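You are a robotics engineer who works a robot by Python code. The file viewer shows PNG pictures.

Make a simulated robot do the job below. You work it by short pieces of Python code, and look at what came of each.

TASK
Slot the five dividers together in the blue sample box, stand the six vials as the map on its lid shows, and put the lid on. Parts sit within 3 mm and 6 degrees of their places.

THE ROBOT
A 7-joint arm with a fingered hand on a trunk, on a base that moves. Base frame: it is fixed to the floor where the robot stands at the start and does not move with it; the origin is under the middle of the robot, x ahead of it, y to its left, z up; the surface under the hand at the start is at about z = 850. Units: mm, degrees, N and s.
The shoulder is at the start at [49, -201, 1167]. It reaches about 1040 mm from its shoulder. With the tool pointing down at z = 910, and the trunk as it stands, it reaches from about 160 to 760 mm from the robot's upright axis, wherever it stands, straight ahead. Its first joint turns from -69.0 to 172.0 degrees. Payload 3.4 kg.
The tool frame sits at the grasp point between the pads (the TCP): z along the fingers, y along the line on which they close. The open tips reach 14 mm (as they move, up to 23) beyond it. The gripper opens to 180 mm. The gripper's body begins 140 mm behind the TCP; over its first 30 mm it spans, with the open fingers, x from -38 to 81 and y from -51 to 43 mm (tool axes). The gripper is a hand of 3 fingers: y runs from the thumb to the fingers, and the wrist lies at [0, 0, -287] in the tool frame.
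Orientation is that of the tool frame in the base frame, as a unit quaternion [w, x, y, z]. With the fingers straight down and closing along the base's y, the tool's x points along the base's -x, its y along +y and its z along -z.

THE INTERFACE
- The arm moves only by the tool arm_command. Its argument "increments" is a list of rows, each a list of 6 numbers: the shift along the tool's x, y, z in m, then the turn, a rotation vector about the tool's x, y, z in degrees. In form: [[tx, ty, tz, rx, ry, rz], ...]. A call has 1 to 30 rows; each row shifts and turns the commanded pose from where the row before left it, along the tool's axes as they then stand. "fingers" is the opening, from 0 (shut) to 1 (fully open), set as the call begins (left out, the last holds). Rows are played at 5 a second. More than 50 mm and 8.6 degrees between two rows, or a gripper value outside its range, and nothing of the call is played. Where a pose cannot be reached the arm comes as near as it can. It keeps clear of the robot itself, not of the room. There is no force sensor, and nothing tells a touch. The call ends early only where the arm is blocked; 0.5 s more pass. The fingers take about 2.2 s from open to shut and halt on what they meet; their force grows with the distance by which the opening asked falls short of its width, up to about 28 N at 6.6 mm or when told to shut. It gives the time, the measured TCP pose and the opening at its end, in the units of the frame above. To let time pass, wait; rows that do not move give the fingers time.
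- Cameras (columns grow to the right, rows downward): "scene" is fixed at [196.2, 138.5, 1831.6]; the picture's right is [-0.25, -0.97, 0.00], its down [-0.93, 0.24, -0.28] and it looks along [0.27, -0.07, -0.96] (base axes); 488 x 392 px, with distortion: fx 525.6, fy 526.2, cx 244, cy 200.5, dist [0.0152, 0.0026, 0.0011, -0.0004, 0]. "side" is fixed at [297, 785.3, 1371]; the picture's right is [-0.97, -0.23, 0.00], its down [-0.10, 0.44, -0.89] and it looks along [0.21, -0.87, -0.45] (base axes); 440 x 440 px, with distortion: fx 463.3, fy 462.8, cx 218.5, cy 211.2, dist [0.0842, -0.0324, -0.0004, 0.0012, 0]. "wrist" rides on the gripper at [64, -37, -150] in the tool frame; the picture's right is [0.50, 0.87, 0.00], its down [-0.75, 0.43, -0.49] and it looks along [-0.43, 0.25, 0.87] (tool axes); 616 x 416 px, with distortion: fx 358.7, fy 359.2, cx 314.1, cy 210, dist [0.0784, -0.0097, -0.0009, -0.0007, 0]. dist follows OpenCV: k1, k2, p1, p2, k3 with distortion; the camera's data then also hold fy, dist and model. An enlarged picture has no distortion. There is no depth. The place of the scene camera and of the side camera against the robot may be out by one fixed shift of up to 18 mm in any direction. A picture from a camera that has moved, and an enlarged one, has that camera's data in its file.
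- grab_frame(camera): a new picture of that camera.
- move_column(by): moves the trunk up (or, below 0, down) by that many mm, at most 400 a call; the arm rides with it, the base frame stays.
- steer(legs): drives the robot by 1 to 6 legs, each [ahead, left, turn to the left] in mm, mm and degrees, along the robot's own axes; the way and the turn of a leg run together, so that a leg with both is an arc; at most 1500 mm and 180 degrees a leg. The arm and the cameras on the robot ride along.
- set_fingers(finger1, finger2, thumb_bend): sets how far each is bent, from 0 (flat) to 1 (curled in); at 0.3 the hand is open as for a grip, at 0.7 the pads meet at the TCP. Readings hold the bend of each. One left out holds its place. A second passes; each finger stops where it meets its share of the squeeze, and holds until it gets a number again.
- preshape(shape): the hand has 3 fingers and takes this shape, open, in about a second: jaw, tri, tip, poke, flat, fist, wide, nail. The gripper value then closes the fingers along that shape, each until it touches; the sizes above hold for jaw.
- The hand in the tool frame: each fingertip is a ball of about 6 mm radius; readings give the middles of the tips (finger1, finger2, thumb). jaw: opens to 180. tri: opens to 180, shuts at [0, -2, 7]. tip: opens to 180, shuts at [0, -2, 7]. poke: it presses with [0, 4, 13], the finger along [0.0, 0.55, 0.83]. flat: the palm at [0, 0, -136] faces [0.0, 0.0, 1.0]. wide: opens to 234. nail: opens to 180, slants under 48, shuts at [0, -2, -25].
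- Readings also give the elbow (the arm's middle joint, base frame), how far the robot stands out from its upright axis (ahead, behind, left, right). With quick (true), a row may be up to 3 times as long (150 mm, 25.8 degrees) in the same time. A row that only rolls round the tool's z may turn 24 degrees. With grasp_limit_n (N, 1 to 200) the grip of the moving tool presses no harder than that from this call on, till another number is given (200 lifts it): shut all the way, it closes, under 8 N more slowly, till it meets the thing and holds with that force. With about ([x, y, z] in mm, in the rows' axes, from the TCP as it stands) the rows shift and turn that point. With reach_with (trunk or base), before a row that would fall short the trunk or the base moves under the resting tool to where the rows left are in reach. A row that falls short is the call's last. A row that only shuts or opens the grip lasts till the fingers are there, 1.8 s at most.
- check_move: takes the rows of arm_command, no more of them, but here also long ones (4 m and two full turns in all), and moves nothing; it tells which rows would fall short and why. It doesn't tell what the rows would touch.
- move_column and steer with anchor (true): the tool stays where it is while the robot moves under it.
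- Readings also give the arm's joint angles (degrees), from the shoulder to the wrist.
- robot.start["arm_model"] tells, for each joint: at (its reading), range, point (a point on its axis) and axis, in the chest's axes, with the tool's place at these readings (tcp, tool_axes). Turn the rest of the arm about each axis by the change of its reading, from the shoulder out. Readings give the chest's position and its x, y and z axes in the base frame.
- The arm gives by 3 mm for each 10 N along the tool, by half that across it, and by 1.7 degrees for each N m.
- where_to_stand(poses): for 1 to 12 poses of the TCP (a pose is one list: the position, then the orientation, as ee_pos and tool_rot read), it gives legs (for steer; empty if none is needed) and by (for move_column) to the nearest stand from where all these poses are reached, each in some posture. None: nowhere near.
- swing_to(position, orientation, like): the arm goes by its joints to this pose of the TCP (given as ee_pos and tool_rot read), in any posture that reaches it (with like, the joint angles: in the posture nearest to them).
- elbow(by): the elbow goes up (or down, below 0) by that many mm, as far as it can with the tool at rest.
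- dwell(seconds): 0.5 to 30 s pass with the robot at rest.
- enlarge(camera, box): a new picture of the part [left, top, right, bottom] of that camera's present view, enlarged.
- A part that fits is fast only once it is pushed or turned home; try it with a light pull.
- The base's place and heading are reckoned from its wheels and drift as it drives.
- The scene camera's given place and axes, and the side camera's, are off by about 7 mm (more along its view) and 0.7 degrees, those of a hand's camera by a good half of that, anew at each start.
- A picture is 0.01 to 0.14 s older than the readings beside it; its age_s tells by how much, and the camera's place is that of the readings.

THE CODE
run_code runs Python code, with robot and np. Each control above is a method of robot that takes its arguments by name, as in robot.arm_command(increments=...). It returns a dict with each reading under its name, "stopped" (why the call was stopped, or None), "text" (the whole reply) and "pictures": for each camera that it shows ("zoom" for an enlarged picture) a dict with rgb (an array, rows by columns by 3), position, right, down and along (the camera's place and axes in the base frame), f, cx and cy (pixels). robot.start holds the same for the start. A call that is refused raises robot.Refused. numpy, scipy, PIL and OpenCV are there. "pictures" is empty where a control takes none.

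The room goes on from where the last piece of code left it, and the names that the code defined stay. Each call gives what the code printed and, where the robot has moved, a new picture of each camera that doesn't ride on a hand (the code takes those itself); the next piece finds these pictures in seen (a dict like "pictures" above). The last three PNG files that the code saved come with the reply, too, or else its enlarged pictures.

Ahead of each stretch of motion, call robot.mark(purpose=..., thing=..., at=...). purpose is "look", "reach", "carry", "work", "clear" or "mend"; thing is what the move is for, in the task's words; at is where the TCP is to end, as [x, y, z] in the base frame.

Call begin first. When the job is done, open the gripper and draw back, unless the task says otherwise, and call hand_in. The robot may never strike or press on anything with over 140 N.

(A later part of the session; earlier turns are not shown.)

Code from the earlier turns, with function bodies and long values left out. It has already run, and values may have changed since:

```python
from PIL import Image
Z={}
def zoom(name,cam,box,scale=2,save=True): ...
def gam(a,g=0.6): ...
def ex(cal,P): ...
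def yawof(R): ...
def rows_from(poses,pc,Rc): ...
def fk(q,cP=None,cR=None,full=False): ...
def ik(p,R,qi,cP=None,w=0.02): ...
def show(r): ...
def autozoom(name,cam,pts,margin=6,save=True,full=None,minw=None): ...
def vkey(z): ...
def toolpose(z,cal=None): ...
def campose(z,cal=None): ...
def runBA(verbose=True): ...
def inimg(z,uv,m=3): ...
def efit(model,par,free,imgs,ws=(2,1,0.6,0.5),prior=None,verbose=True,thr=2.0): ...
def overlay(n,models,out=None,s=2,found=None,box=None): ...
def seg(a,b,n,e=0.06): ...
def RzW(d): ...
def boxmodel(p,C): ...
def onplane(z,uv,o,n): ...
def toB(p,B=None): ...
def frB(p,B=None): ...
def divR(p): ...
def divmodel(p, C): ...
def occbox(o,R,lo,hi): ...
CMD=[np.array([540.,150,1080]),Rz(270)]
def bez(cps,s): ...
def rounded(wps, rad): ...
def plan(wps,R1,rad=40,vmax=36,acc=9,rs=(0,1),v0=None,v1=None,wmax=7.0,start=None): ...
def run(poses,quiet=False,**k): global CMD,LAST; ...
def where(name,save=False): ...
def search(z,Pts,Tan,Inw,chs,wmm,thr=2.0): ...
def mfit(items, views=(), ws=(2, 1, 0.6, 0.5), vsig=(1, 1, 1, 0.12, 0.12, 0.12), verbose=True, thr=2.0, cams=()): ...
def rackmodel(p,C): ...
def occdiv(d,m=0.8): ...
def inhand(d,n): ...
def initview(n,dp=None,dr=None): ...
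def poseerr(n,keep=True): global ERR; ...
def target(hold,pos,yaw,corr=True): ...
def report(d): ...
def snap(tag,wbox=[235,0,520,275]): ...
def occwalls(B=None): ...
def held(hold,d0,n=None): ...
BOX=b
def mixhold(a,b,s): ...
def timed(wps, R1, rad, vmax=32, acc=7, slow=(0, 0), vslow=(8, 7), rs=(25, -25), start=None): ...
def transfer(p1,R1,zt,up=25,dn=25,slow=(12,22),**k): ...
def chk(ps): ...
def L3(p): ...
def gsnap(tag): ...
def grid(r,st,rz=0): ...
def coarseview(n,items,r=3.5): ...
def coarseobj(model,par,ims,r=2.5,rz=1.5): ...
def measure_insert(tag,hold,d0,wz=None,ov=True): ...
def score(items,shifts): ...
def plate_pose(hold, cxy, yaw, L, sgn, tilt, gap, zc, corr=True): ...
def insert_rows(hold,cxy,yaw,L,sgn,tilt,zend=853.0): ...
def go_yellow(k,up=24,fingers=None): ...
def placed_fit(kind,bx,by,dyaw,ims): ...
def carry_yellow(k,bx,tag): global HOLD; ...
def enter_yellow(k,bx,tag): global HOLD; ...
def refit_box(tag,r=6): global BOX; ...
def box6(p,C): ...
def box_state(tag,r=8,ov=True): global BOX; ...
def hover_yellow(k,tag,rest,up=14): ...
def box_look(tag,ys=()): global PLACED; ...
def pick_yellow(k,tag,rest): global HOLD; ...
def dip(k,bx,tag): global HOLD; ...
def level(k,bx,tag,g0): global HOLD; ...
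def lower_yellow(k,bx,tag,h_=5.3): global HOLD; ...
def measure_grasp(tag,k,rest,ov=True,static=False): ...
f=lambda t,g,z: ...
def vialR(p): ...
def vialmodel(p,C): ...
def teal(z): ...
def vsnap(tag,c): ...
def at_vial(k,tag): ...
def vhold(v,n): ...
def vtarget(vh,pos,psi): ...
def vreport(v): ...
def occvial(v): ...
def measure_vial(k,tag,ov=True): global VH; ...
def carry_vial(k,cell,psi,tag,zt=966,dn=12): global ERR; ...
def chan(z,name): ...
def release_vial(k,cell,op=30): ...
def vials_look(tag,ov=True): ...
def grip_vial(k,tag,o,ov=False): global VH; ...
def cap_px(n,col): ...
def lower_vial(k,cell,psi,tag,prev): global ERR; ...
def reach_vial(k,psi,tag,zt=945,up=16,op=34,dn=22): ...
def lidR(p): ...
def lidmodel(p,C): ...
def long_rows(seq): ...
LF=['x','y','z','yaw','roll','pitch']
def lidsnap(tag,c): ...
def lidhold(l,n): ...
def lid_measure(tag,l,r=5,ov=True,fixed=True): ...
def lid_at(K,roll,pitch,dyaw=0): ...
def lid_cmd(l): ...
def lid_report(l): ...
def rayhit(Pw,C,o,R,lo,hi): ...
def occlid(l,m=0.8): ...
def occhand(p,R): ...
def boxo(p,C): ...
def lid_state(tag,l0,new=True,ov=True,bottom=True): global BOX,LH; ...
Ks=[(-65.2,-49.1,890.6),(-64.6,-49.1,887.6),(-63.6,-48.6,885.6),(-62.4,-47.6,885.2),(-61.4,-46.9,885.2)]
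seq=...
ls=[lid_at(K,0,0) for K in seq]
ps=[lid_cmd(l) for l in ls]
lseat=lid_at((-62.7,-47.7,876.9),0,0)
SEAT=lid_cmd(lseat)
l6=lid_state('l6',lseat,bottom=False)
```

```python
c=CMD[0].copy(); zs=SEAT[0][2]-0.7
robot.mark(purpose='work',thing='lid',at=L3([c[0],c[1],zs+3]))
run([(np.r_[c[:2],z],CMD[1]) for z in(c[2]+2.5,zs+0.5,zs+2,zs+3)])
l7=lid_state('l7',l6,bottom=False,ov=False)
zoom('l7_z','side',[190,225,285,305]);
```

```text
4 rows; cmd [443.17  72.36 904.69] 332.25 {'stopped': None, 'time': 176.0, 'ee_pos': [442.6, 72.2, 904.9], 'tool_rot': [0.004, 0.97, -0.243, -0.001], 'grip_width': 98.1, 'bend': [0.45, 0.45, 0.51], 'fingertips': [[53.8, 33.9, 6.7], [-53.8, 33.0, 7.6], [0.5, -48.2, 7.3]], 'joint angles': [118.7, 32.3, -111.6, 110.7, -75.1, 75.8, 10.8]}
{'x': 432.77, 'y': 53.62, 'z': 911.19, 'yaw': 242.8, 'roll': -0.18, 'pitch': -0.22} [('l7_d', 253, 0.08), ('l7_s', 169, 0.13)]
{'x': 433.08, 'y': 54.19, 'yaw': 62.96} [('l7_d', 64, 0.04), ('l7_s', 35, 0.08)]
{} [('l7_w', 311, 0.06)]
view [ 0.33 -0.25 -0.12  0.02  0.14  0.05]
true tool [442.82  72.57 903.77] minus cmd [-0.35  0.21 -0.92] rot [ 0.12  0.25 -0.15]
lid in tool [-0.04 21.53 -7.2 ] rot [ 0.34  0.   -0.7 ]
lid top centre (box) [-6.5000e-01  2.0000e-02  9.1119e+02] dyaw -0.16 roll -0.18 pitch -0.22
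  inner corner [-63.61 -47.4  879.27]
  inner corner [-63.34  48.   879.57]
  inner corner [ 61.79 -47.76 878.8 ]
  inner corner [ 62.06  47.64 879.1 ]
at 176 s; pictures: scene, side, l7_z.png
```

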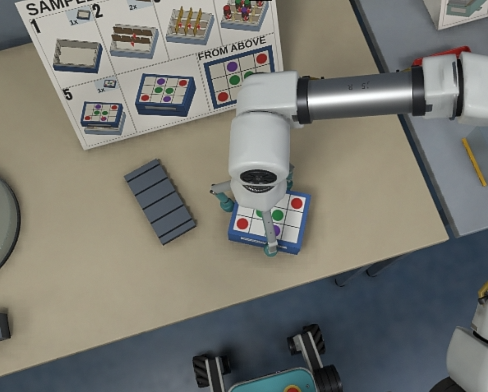

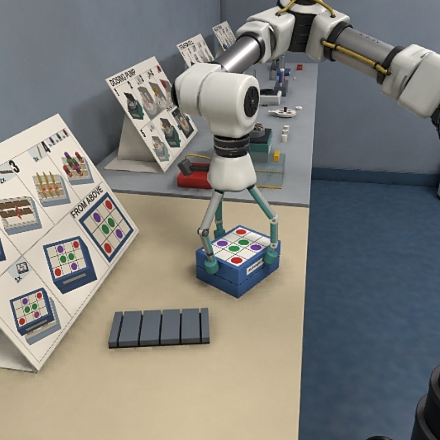

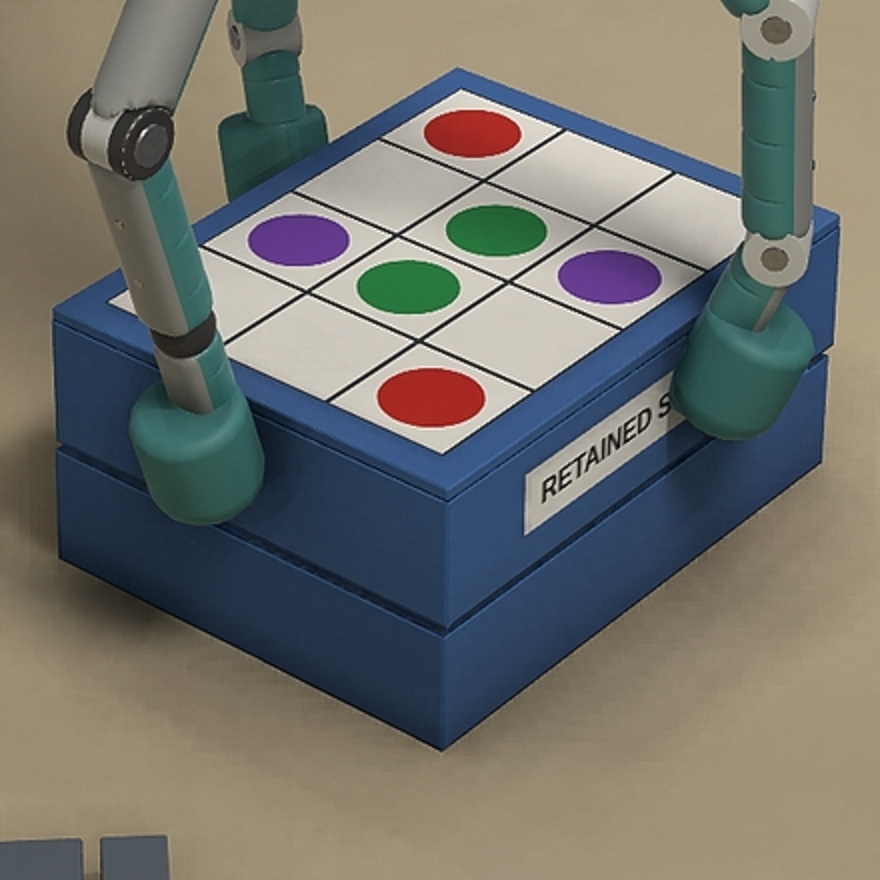

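```python
seq=[(-62.9,-47.7,882.0),(-62.7,-47.7,886.0),(-62.7,-47.7,889.3),(-62.7,-47.7,890.4)]
ls=[lid_at(K,0,0) for K in seq]; ps=[lid_cmd(l) for l in ls]; chk(ps)
robot.mark(purpose='work',thing='lid',at=L3(ps[-1][0]))
run(ps)
l8=lid_state('l8',ls[-1],ov=False)
zoom('l8_z','side',[190,220,285,305]);
```

```text
4 rows; cmd [443.46  72.98 915.99] 332.41 {'stopped': None, 'time': 177.1, 'ee_pos': [443.2, 72.6, 915.7], 'tool_rot': [0.003, 0.971, -0.238, 0.003], 'grip_width': 98.1, 'bend': [0.45, 0.45, 0.51], 'fingertips': [[53.8, 33.9, 6.7], [-53.8, 33.0, 7.6], [0.5, -48.2, 7.3]], 'joint angles': [119.7, 32.5, -110.8, 110.9, -74.5, 76.8, 10.4]}
{'x': 433.02, 'y': 53.53, 'z': 923.01, 'yaw': 243.3, 'roll': 0.15, 'pitch': -0.09} [('l8_d', 295, 0.09), ('l8_s', 185, 0.13)]
{'x': 432.79, 'y': 53.6, 'yaw': 62.9} [('l8_d', 113, 0.1), ('l8_s', 35, 0.11)]
{} [('l8_w', 310, 0.06)]
view [ 0.51  0.38 -0.05  0.08  0.14  0.05]
true tool [443.05  72.67 915.61] minus cmd [-0.42 -0.31 -0.38] rot [-0.04  0.09  0.2 ]
lid in tool [-0.08 21.66 -7.24] rot [ 0.32 -0.07 -0.69]
lid top centre (box) [ 4.0000e-02 -2.3000e-01  9.2301e+02] dyaw 0.41 roll 0.15 pitch -0.09
  inner corner [-62.36 -48.45 891.22]
  inner corner [-63.04  46.94 890.98]
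  inner corner [ 63.03 -47.56 891.03]
  inner corner [ 62.35  47.83 890.79]
at 177 s; pictures: scene, side, l8_z.png
```

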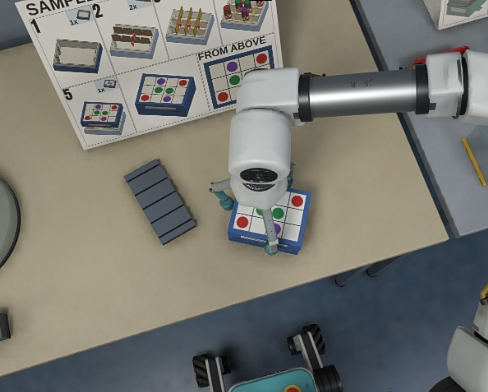

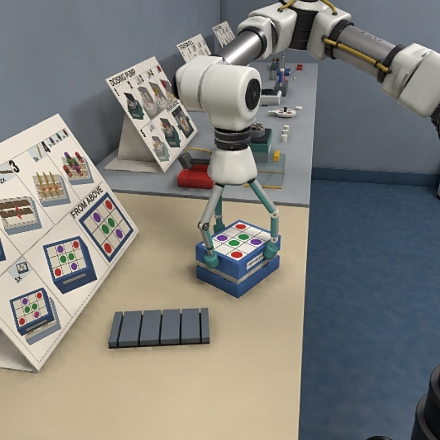

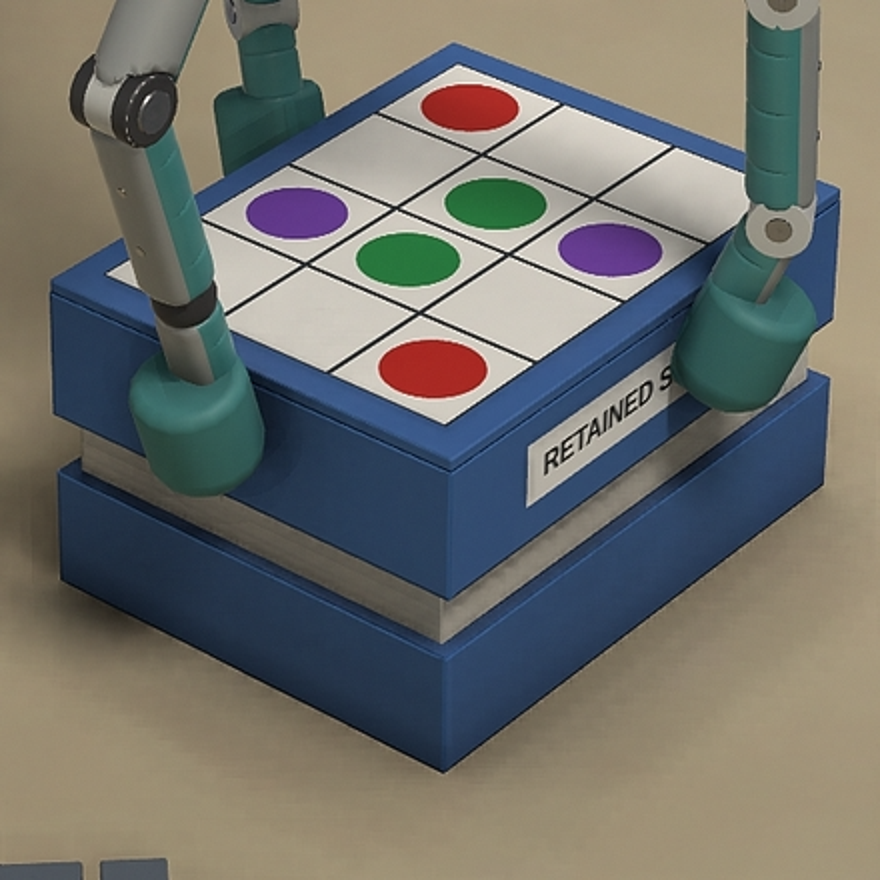

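```python
seq=[(-62.7,-47.6,890.5),(-62.7,-47.6,889.3),(-62.7,-47.6,887.8),(-62.7,-47.6,886.0)]
ls=[lid_at(K,0,0,-0.05) for K in seq]; ps=[lid_cmd(l) for l in ls]; chk(ps)
lseat=lid_at((-62.7,-47.7,876.9),0,0); SEAT=lid_cmd(lseat)
robot.mark(purpose='work',thing='lid',at=L3(SEAT[0]))
run(ps)
l9=lid_state('l9',ls[-1],ov=False)
zoom('l9_z','side',[190,220,285,305]);
```

```text
4 rows; cmd [443.36  73.04 911.02] 331.95 {'stopped': None, 'time': 178.4, 'ee_pos': [443.7, 73.2, 912.7], 'tool_rot': [0.004, 0.971, -0.241, 0.002], 'grip_width': 98.0, 'bend': [0.45, 0.45, 0.51], 'fingertips': [[53.8, 33.9, 6.7], [-53.8, 33.0, 7.6], [0.5, -48.2, 7.3]], 'joint angles': [119.3, 32.3, -111.0, 111.0, -74.9, 76.4, 11.2]}
{'x': 432.23, 'y': 54.5, 'z': 918.59, 'yaw': 242.87, 'roll': 0.26, 'pitch': -0.06} [('l9_d', 294, 0.09), ('l9_s', 172, 0.11)]
{'x': 432.79, 'y': 53.61, 'yaw': 62.9} [('l9_d', 106, 0.09), ('l9_s', 36, 0.1)]
{} [('l9_w', 310, 0.06)]
view [-0.47 -0.17 -0.21 -0.06  0.16  0.  ]
true tool [442.39  73.62 911.21] minus cmd [-0.97  0.58  0.19] rot [-0.15 -0.08  0.18]
lid in tool [-1.000e-02  2.169e+01 -7.250e+00] rot [ 0.28 -0.01 -0.74]
lid top centre (box) [5.4000e-01 9.0000e-01 9.1859e+02] dyaw -0.03 roll 0.26 pitch -0.06
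  inner corner [-62.22 -46.91 886.88]
  inner corner [-62.18  48.49 886.45]
  inner corner [ 63.18 -46.97 886.74]
  inner corner [ 63.22  48.43 886.31]
at 178 s; pictures: scene, side, l9_z.png
```

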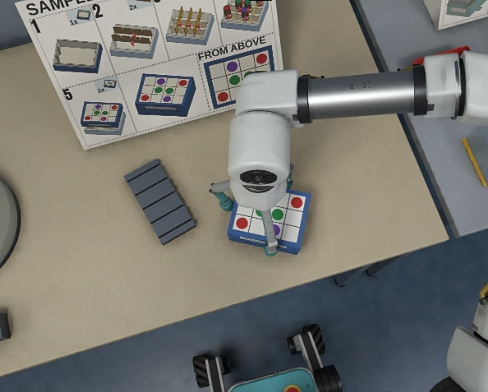

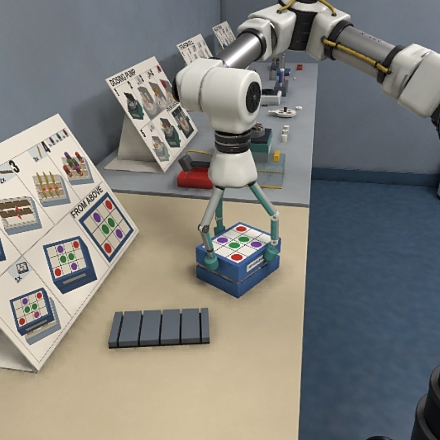

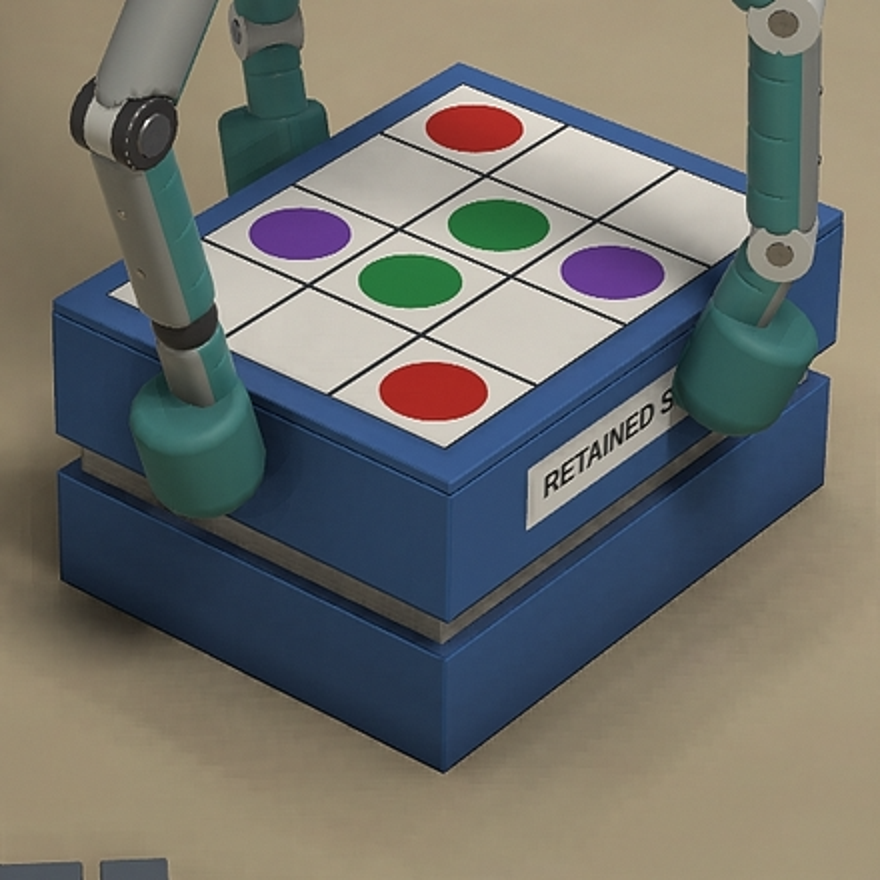

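```python
zs_=[884,881.3,878.7,876.5,874.3,872,869.7,867.4,865.3,864.4,864.4,864.4]
ls=[lid_at((-62.6,-47.5,z),0,0) for z in zs_]; ps=[lid_cmd(l) for l in ls]; chk(ps)
SEAT=lid_cmd(lid_at((-62.6,-47.5,876.8),0,0))
r=run(ps)
l10=lid_state('l10',lseat,bottom=False,ov=False)
zoom('l10_z','side',[190,220,285,305]);
```

```text
12 rows; cmd [443.75  72.36 888.85] 331.98 {'stopped': None, 'time': 181.3, 'ee_pos': [443.2, 74.4, 895.9], 'tool_rot': [-0.001, 0.97, -0.241, -0.001], 'grip_width': 95.1, 'bend': [0.45, 0.45, 0.51], 'fingertips': [[53.7, 28.8, 6.9], [-54.0, 29.4, 7.3], [0.5, -46.0, 6.6]], 'joint angles': [117.8, 32.4, -112.2, 110.5, -76.0, 74.5, 10.6]}
{'x': 433.54, 'y': 53.73, 'z': 908.52, 'yaw': 242.84, 'roll': -0.13, 'pitch': 0.04} [('l10_d', 249, 0.08), ('l10_s', 168, 0.13)]
{'x': 432.95, 'y': 53.65, 'yaw': 62.9} [('l10_d', 64, 0.03), ('l10_s', 35, 0.1)]
{} [('l10_w', 304, 0.05)]
view [ 1.39  0.34 -0.46  0.01  0.13  0.01]
true tool [444.26  74.11 896.61] minus cmd [0.51 1.75 7.77] rot [ 0.28 -0.01  0.1 ]
lid in tool [ 2.000e-02  2.302e+01 -1.194e+01] rot [-0.02  0.12 -0.76]
lid top centre (box) [ 3.5000e-01 -4.9000e-01  9.0852e+02] dyaw -0.06 roll -0.13 pitch 0.04
  inner corner [-62.38 -48.05 876.37]
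  inner corner [-62.28  47.35 876.59]
  inner corner [ 63.02 -48.17 876.46]
  inner corner [ 63.12  47.23 876.68]
at 181 s; pictures: scene, side, l10_z.png
```

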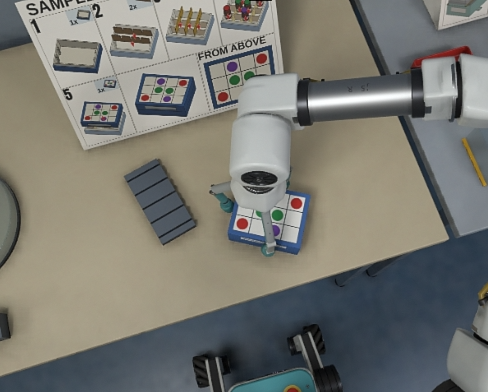

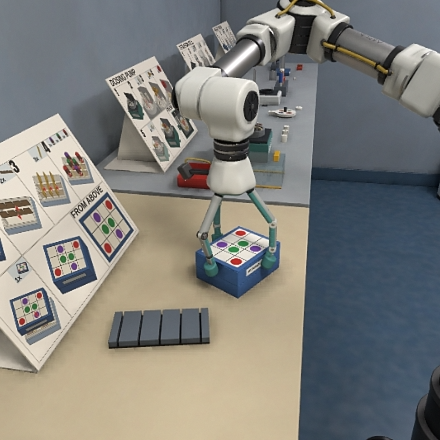

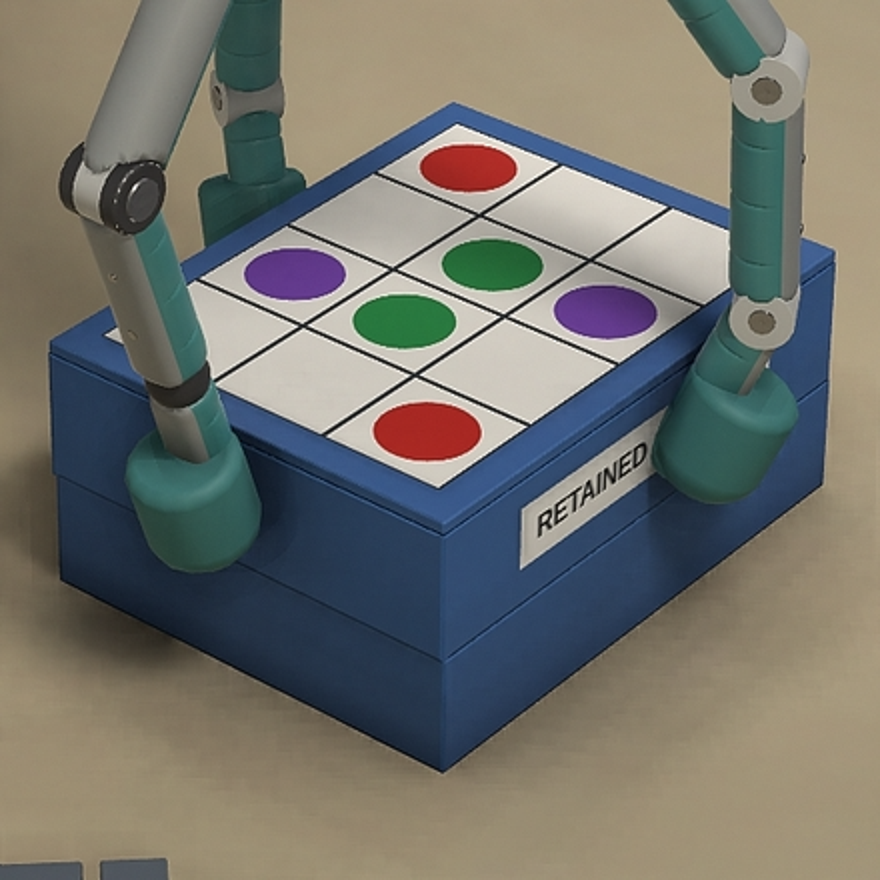

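```python
c=CMD[0].copy(); e=np.array([443.9,72.9])
robot.mark(purpose='work',thing='lid',at=L3([e[0],e[1],900.8]))
run([(np.r_[c[:2]+(e-c[:2])*f,z],CMD[1]) for f,z in((0.3,892.5),(0.7,896.5),(1,899.3),(1,900.8))])
l11=lid_state('l11',l10,bottom=False,ov=False)
zoom('l11_z','side',[190,220,285,305]);
```

```text
4 rows; cmd [443.9  72.9 900.8] 331.98 {'stopped': None, 'time': 182.6, 'ee_pos': [444.7, 72.4, 900.9], 'tool_rot': [0.0, 0.97, -0.241, -0.002], 'grip_width': 95.2, 'bend': [0.45, 0.45, 0.51], 'fingertips': [[53.6, 30.0, 6.6], [-54.0, 29.4, 7.3], [0.5, -46.0, 6.6]], 'joint angles': [118.1, 32.5, -111.9, 110.5, -75.6, 75.1, 10.5]}
{'x': 433.74, 'y': 52.44, 'z': 910.97, 'yaw': 242.65, 'roll': -0.11, 'pitch': -0.33} [('l11_d', 249, 0.08), ('l11_s', 171, 0.1)]
{'x': 433.15, 'y': 53.34, 'yaw': 62.71} [('l11_d', 64, 0.04), ('l11_s', 35, 0.09)]
{} [('l11_w', 306, 0.05)]
view [-0.35 -0.52 -0.74 -0.01  0.1   0.13]
true tool [444.75  72.84 900.32] minus cmd [ 0.85 -0.06 -0.48] rot [0.19 0.1  0.09]
lid in tool [ -0.23  23.19 -10.62] rot [-0.27  0.2  -0.58]
lid top centre (box) [-5.3000e-01 -9.4000e-01  9.1097e+02] dyaw -0.05 roll -0.11 pitch -0.33
  inner corner [-63.46 -48.52 879.25]
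  inner corner [-63.37  46.88 879.43]
  inner corner [ 61.94 -48.64 878.52]
  inner corner [ 62.03  46.76 878.69]
at 183 s; pictures: scene, side, l11_z.png
```

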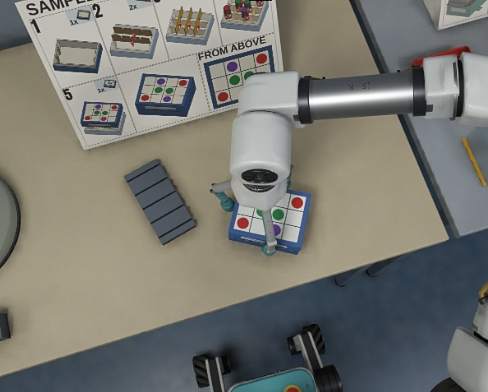

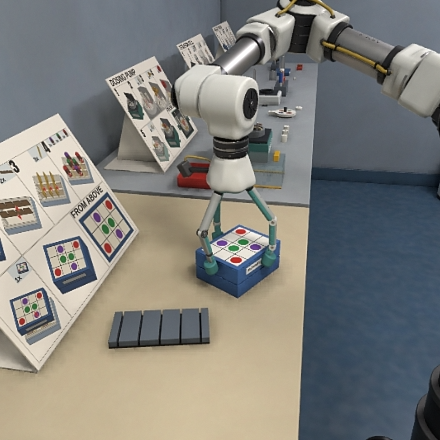

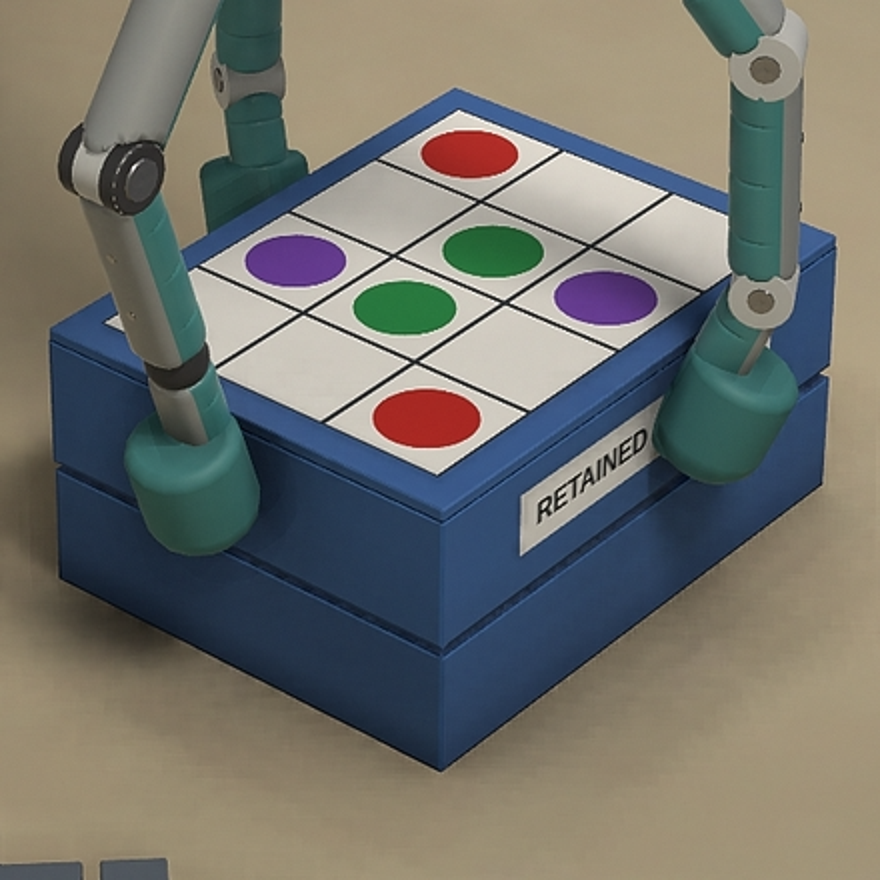

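```python
zs_=[877.3,875.3,873,870.8,869.8,869.8,872.5,875.2]
ls=[lid_at((-62.7,-47.7,z),0,0) for z in zs_]; ps=[lid_cmd(l) for l in ls]; chk(ps)
robot.mark(purpose='work',thing='lid',at=L3(ps[-1][0]))
run(ps)
l12=lid_state('l12',l10,bottom=False,ov=False)
zoom('l12_z','side',[190,220,285,305]);
```

```text
8 rows; cmd [443.33  73.85 897.17] 332.04 {'stopped': None, 'time': 184.7, 'ee_pos': [444.3, 74.3, 898.9], 'tool_rot': [0.0, 0.97, -0.242, -0.001], 'grip_width': 95.4, 'bend': [0.45, 0.45, 0.52], 'fingertips': [[53.9, 30.9, 7.0], [-53.9, 32.0, 6.7], [-0.2, -46.4, 7.2]], 'joint angles': [117.7, 32.1, -111.8, 110.4, -75.9, 75.0, 10.9]}
{'x': 432.81, 'y': 53.4, 'z': 909.0, 'yaw': 242.58, 'roll': -0.13, 'pitch': 0.04} [('l12_d', 250, 0.09), ('l12_s', 171, 0.12)]
{'x': 433.12, 'y': 53.6, 'yaw': 62.77} [('l12_d', 64, 0.03), ('l12_s', 33, 0.11)]
{} [('l12_w', 305, 0.05)]
view [ 0.64  0.55 -0.6   0.03  0.17  0.04]
true tool [444.18  74.86 897.99] minus cmd [0.84 1.01 0.83] rot [-0.11  0.37 -0.06]
lid in tool [ -0.    24.31 -10.95] rot [ 0.17  0.17 -0.6 ]
lid top centre (box) [-3.20e-01  1.70e-01  9.09e+02] dyaw -0.19 roll -0.13 pitch 0.04
  inner corner [-63.16 -47.24 876.84]
  inner corner [-62.84  48.16 877.06]
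  inner corner [ 62.24 -47.66 876.94]
  inner corner [ 62.56  47.74 877.16]
at 185 s; pictures: scene, side, l12_z.png
```

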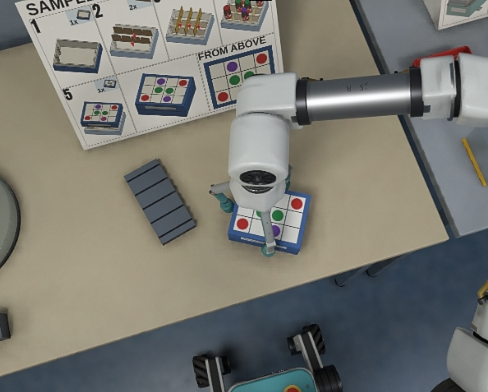

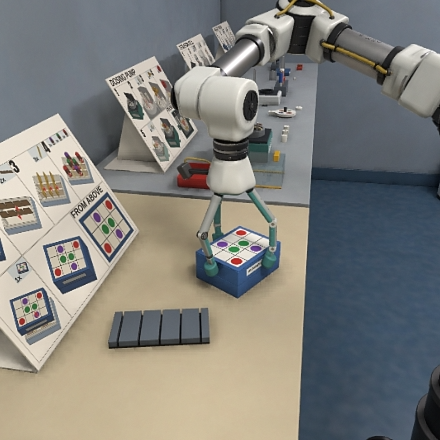

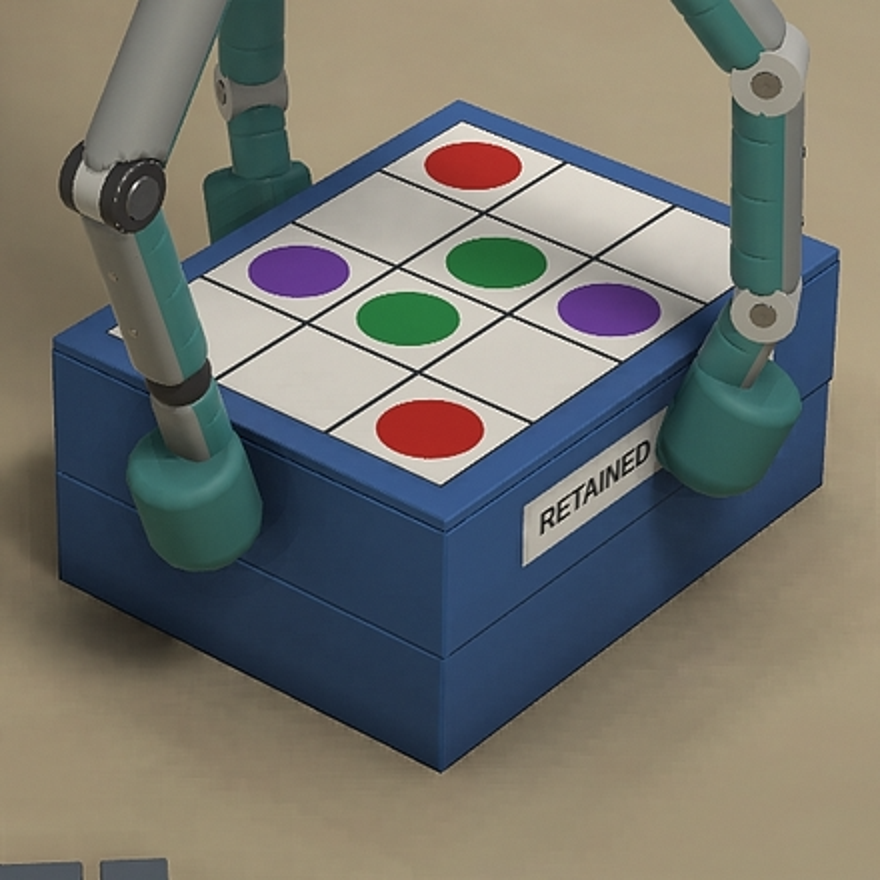

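```python
c=CMD[0].copy(); e=np.array([c[0]-5,c[1]-130,1030.])
ps=[(c.copy(),CMD[1])]+timed([[c[0],c[1],1005],e],CMD[1],[(55,70)],vmax=32,acc=8,slow=(12,0),vslow=(10,10),rs=(0,0)); chk(ps)
robot.mark(purpose='clear',thing='lid',at=L3(e))
run(ps,fingers=160/180,grasp_limit_n=200)
zoom('f_d','side',[185,210,290,310],save=False); zoom('f_s','scene',[215,165,325,262],save=False); ims=['f_d','f_s']
l=dict(l12); l['bottom']=False; l=coarseobj(lidmodel,l,ims,3,1.5); l,=mfit([(lidmodel,l,LF,ims,None)],ws=(2,1,0.6,0.5))
b=dict(BOX); b['occ']=[occlid(l)]; b=coarseobj(boxo,b,ims,3,0); b,=mfit([(boxo,b,['x','y','yaw'],ims,None)],ws=(1.5,1,0.6,0.5)); BOX=dict(b); BOX.pop('occ'); lid_report(l)
for n in ims:
    im=Image.fromarray(gam(Z[n]['rgb'],0.8)); im.resize((im.width*2,im.height*2),Image.BICUBIC).save(n+'.png')
```

```text
12 rows; cmd [ 438.33  -56.15 1030.  ] 332.04 {'stopped': None, 'time': 189.2, 'ee_pos': [436.0, -56.2, 1029.9], 'tool_rot': [-0.001, 0.97, -0.243, -0.001], 'grip_width': 158.7, 'bend': [0.34, 0.35, 0.35], 'fingertips': [[75.1, 42.2, 7.0], [-75.5, 43.0, 6.8], [0.2, -86.9, 6.7]], 'joint angles': [130.1, 52.6, -106.7, 112.3, -67.5, 92.5, -4.8]}
{'x': 432.8, 'y': 53.24, 'z': 909.06, 'yaw': 242.57, 'roll': -0.19, 'pitch': 0.05} [('f_d', 292, 0.14), ('f_s', 316, 0.08)]
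{'x': 433.13, 'y': 53.55, 'yaw': 62.76} [('f_d', 64, 0.04), ('f_s', 40, 0.07)]
lid top centre (box) [-4.3000e-01  1.5000e-01  9.0906e+02] dyaw -0.19 roll -0.19 pitch 0.05
  inner corner [-63.26 -47.24 876.85]
  inner corner [-62.94  48.16 877.17]
  inner corner [ 62.14 -47.65 876.95]
  inner corner [ 62.45  47.75 877.27]
at 189 s; pictures: scene, side, f_d.png, f_s.png
```

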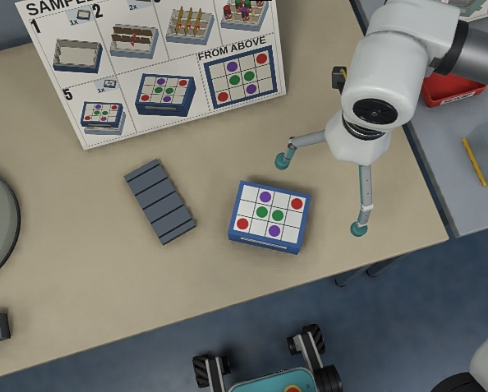

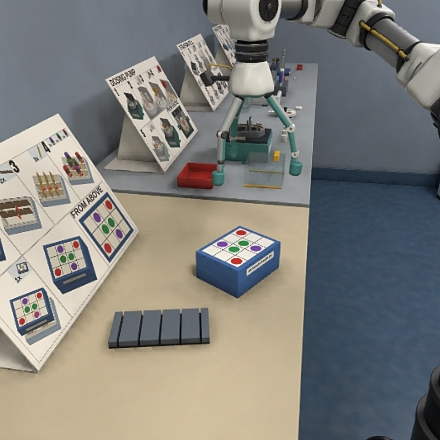

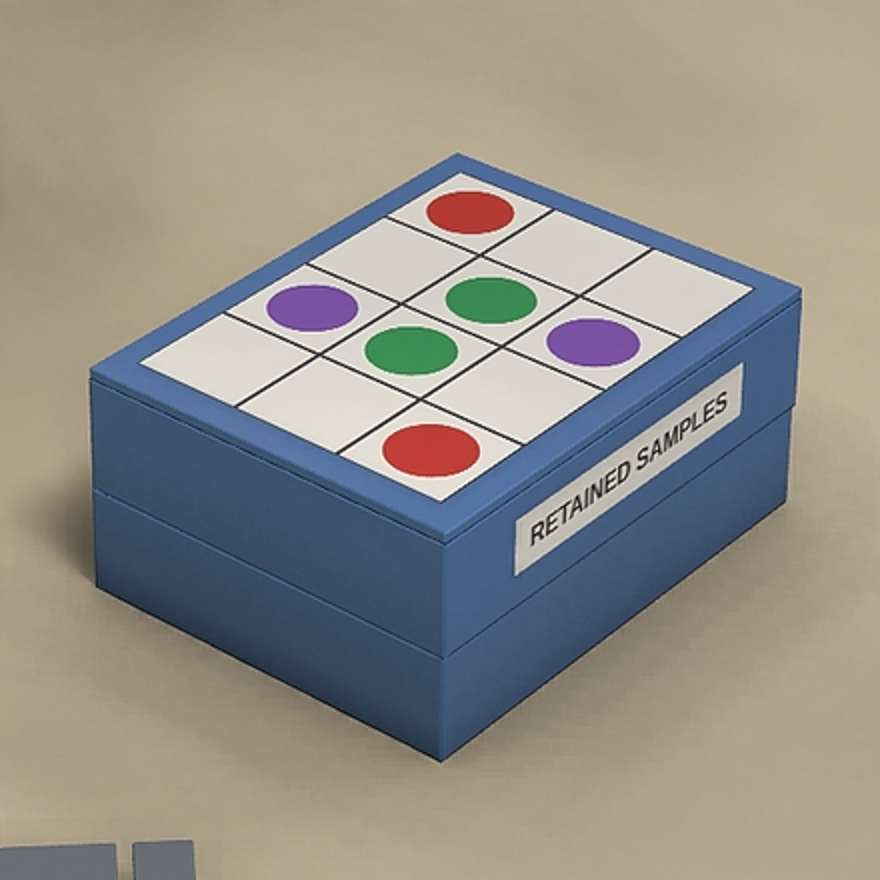

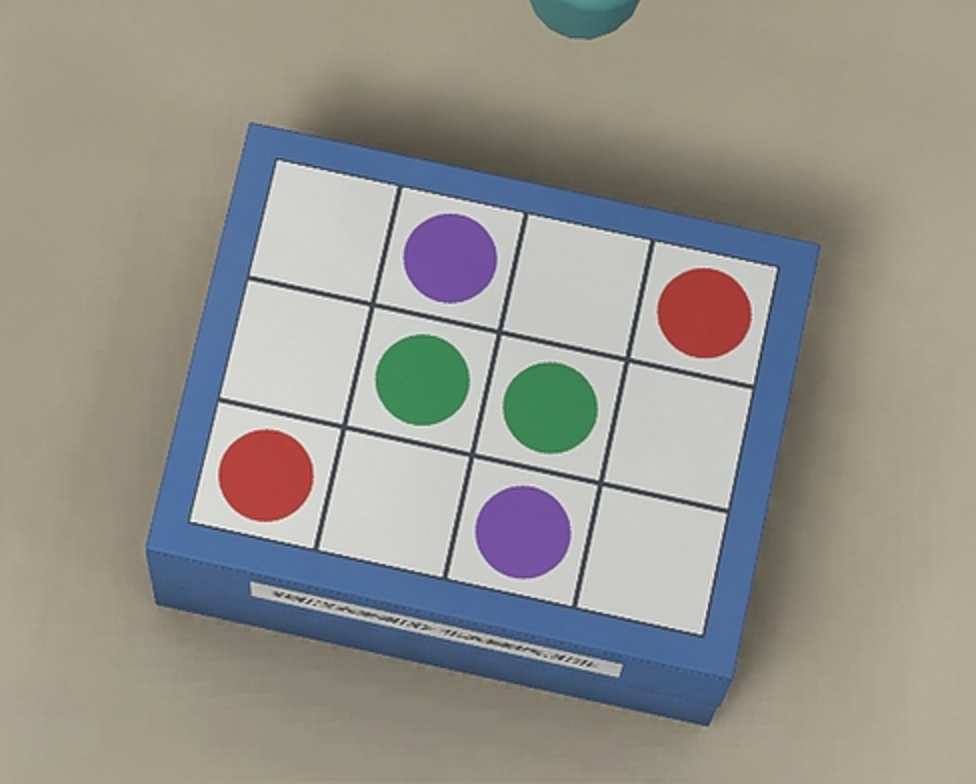

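Request:
hand_in()

```text
Handed in.
```

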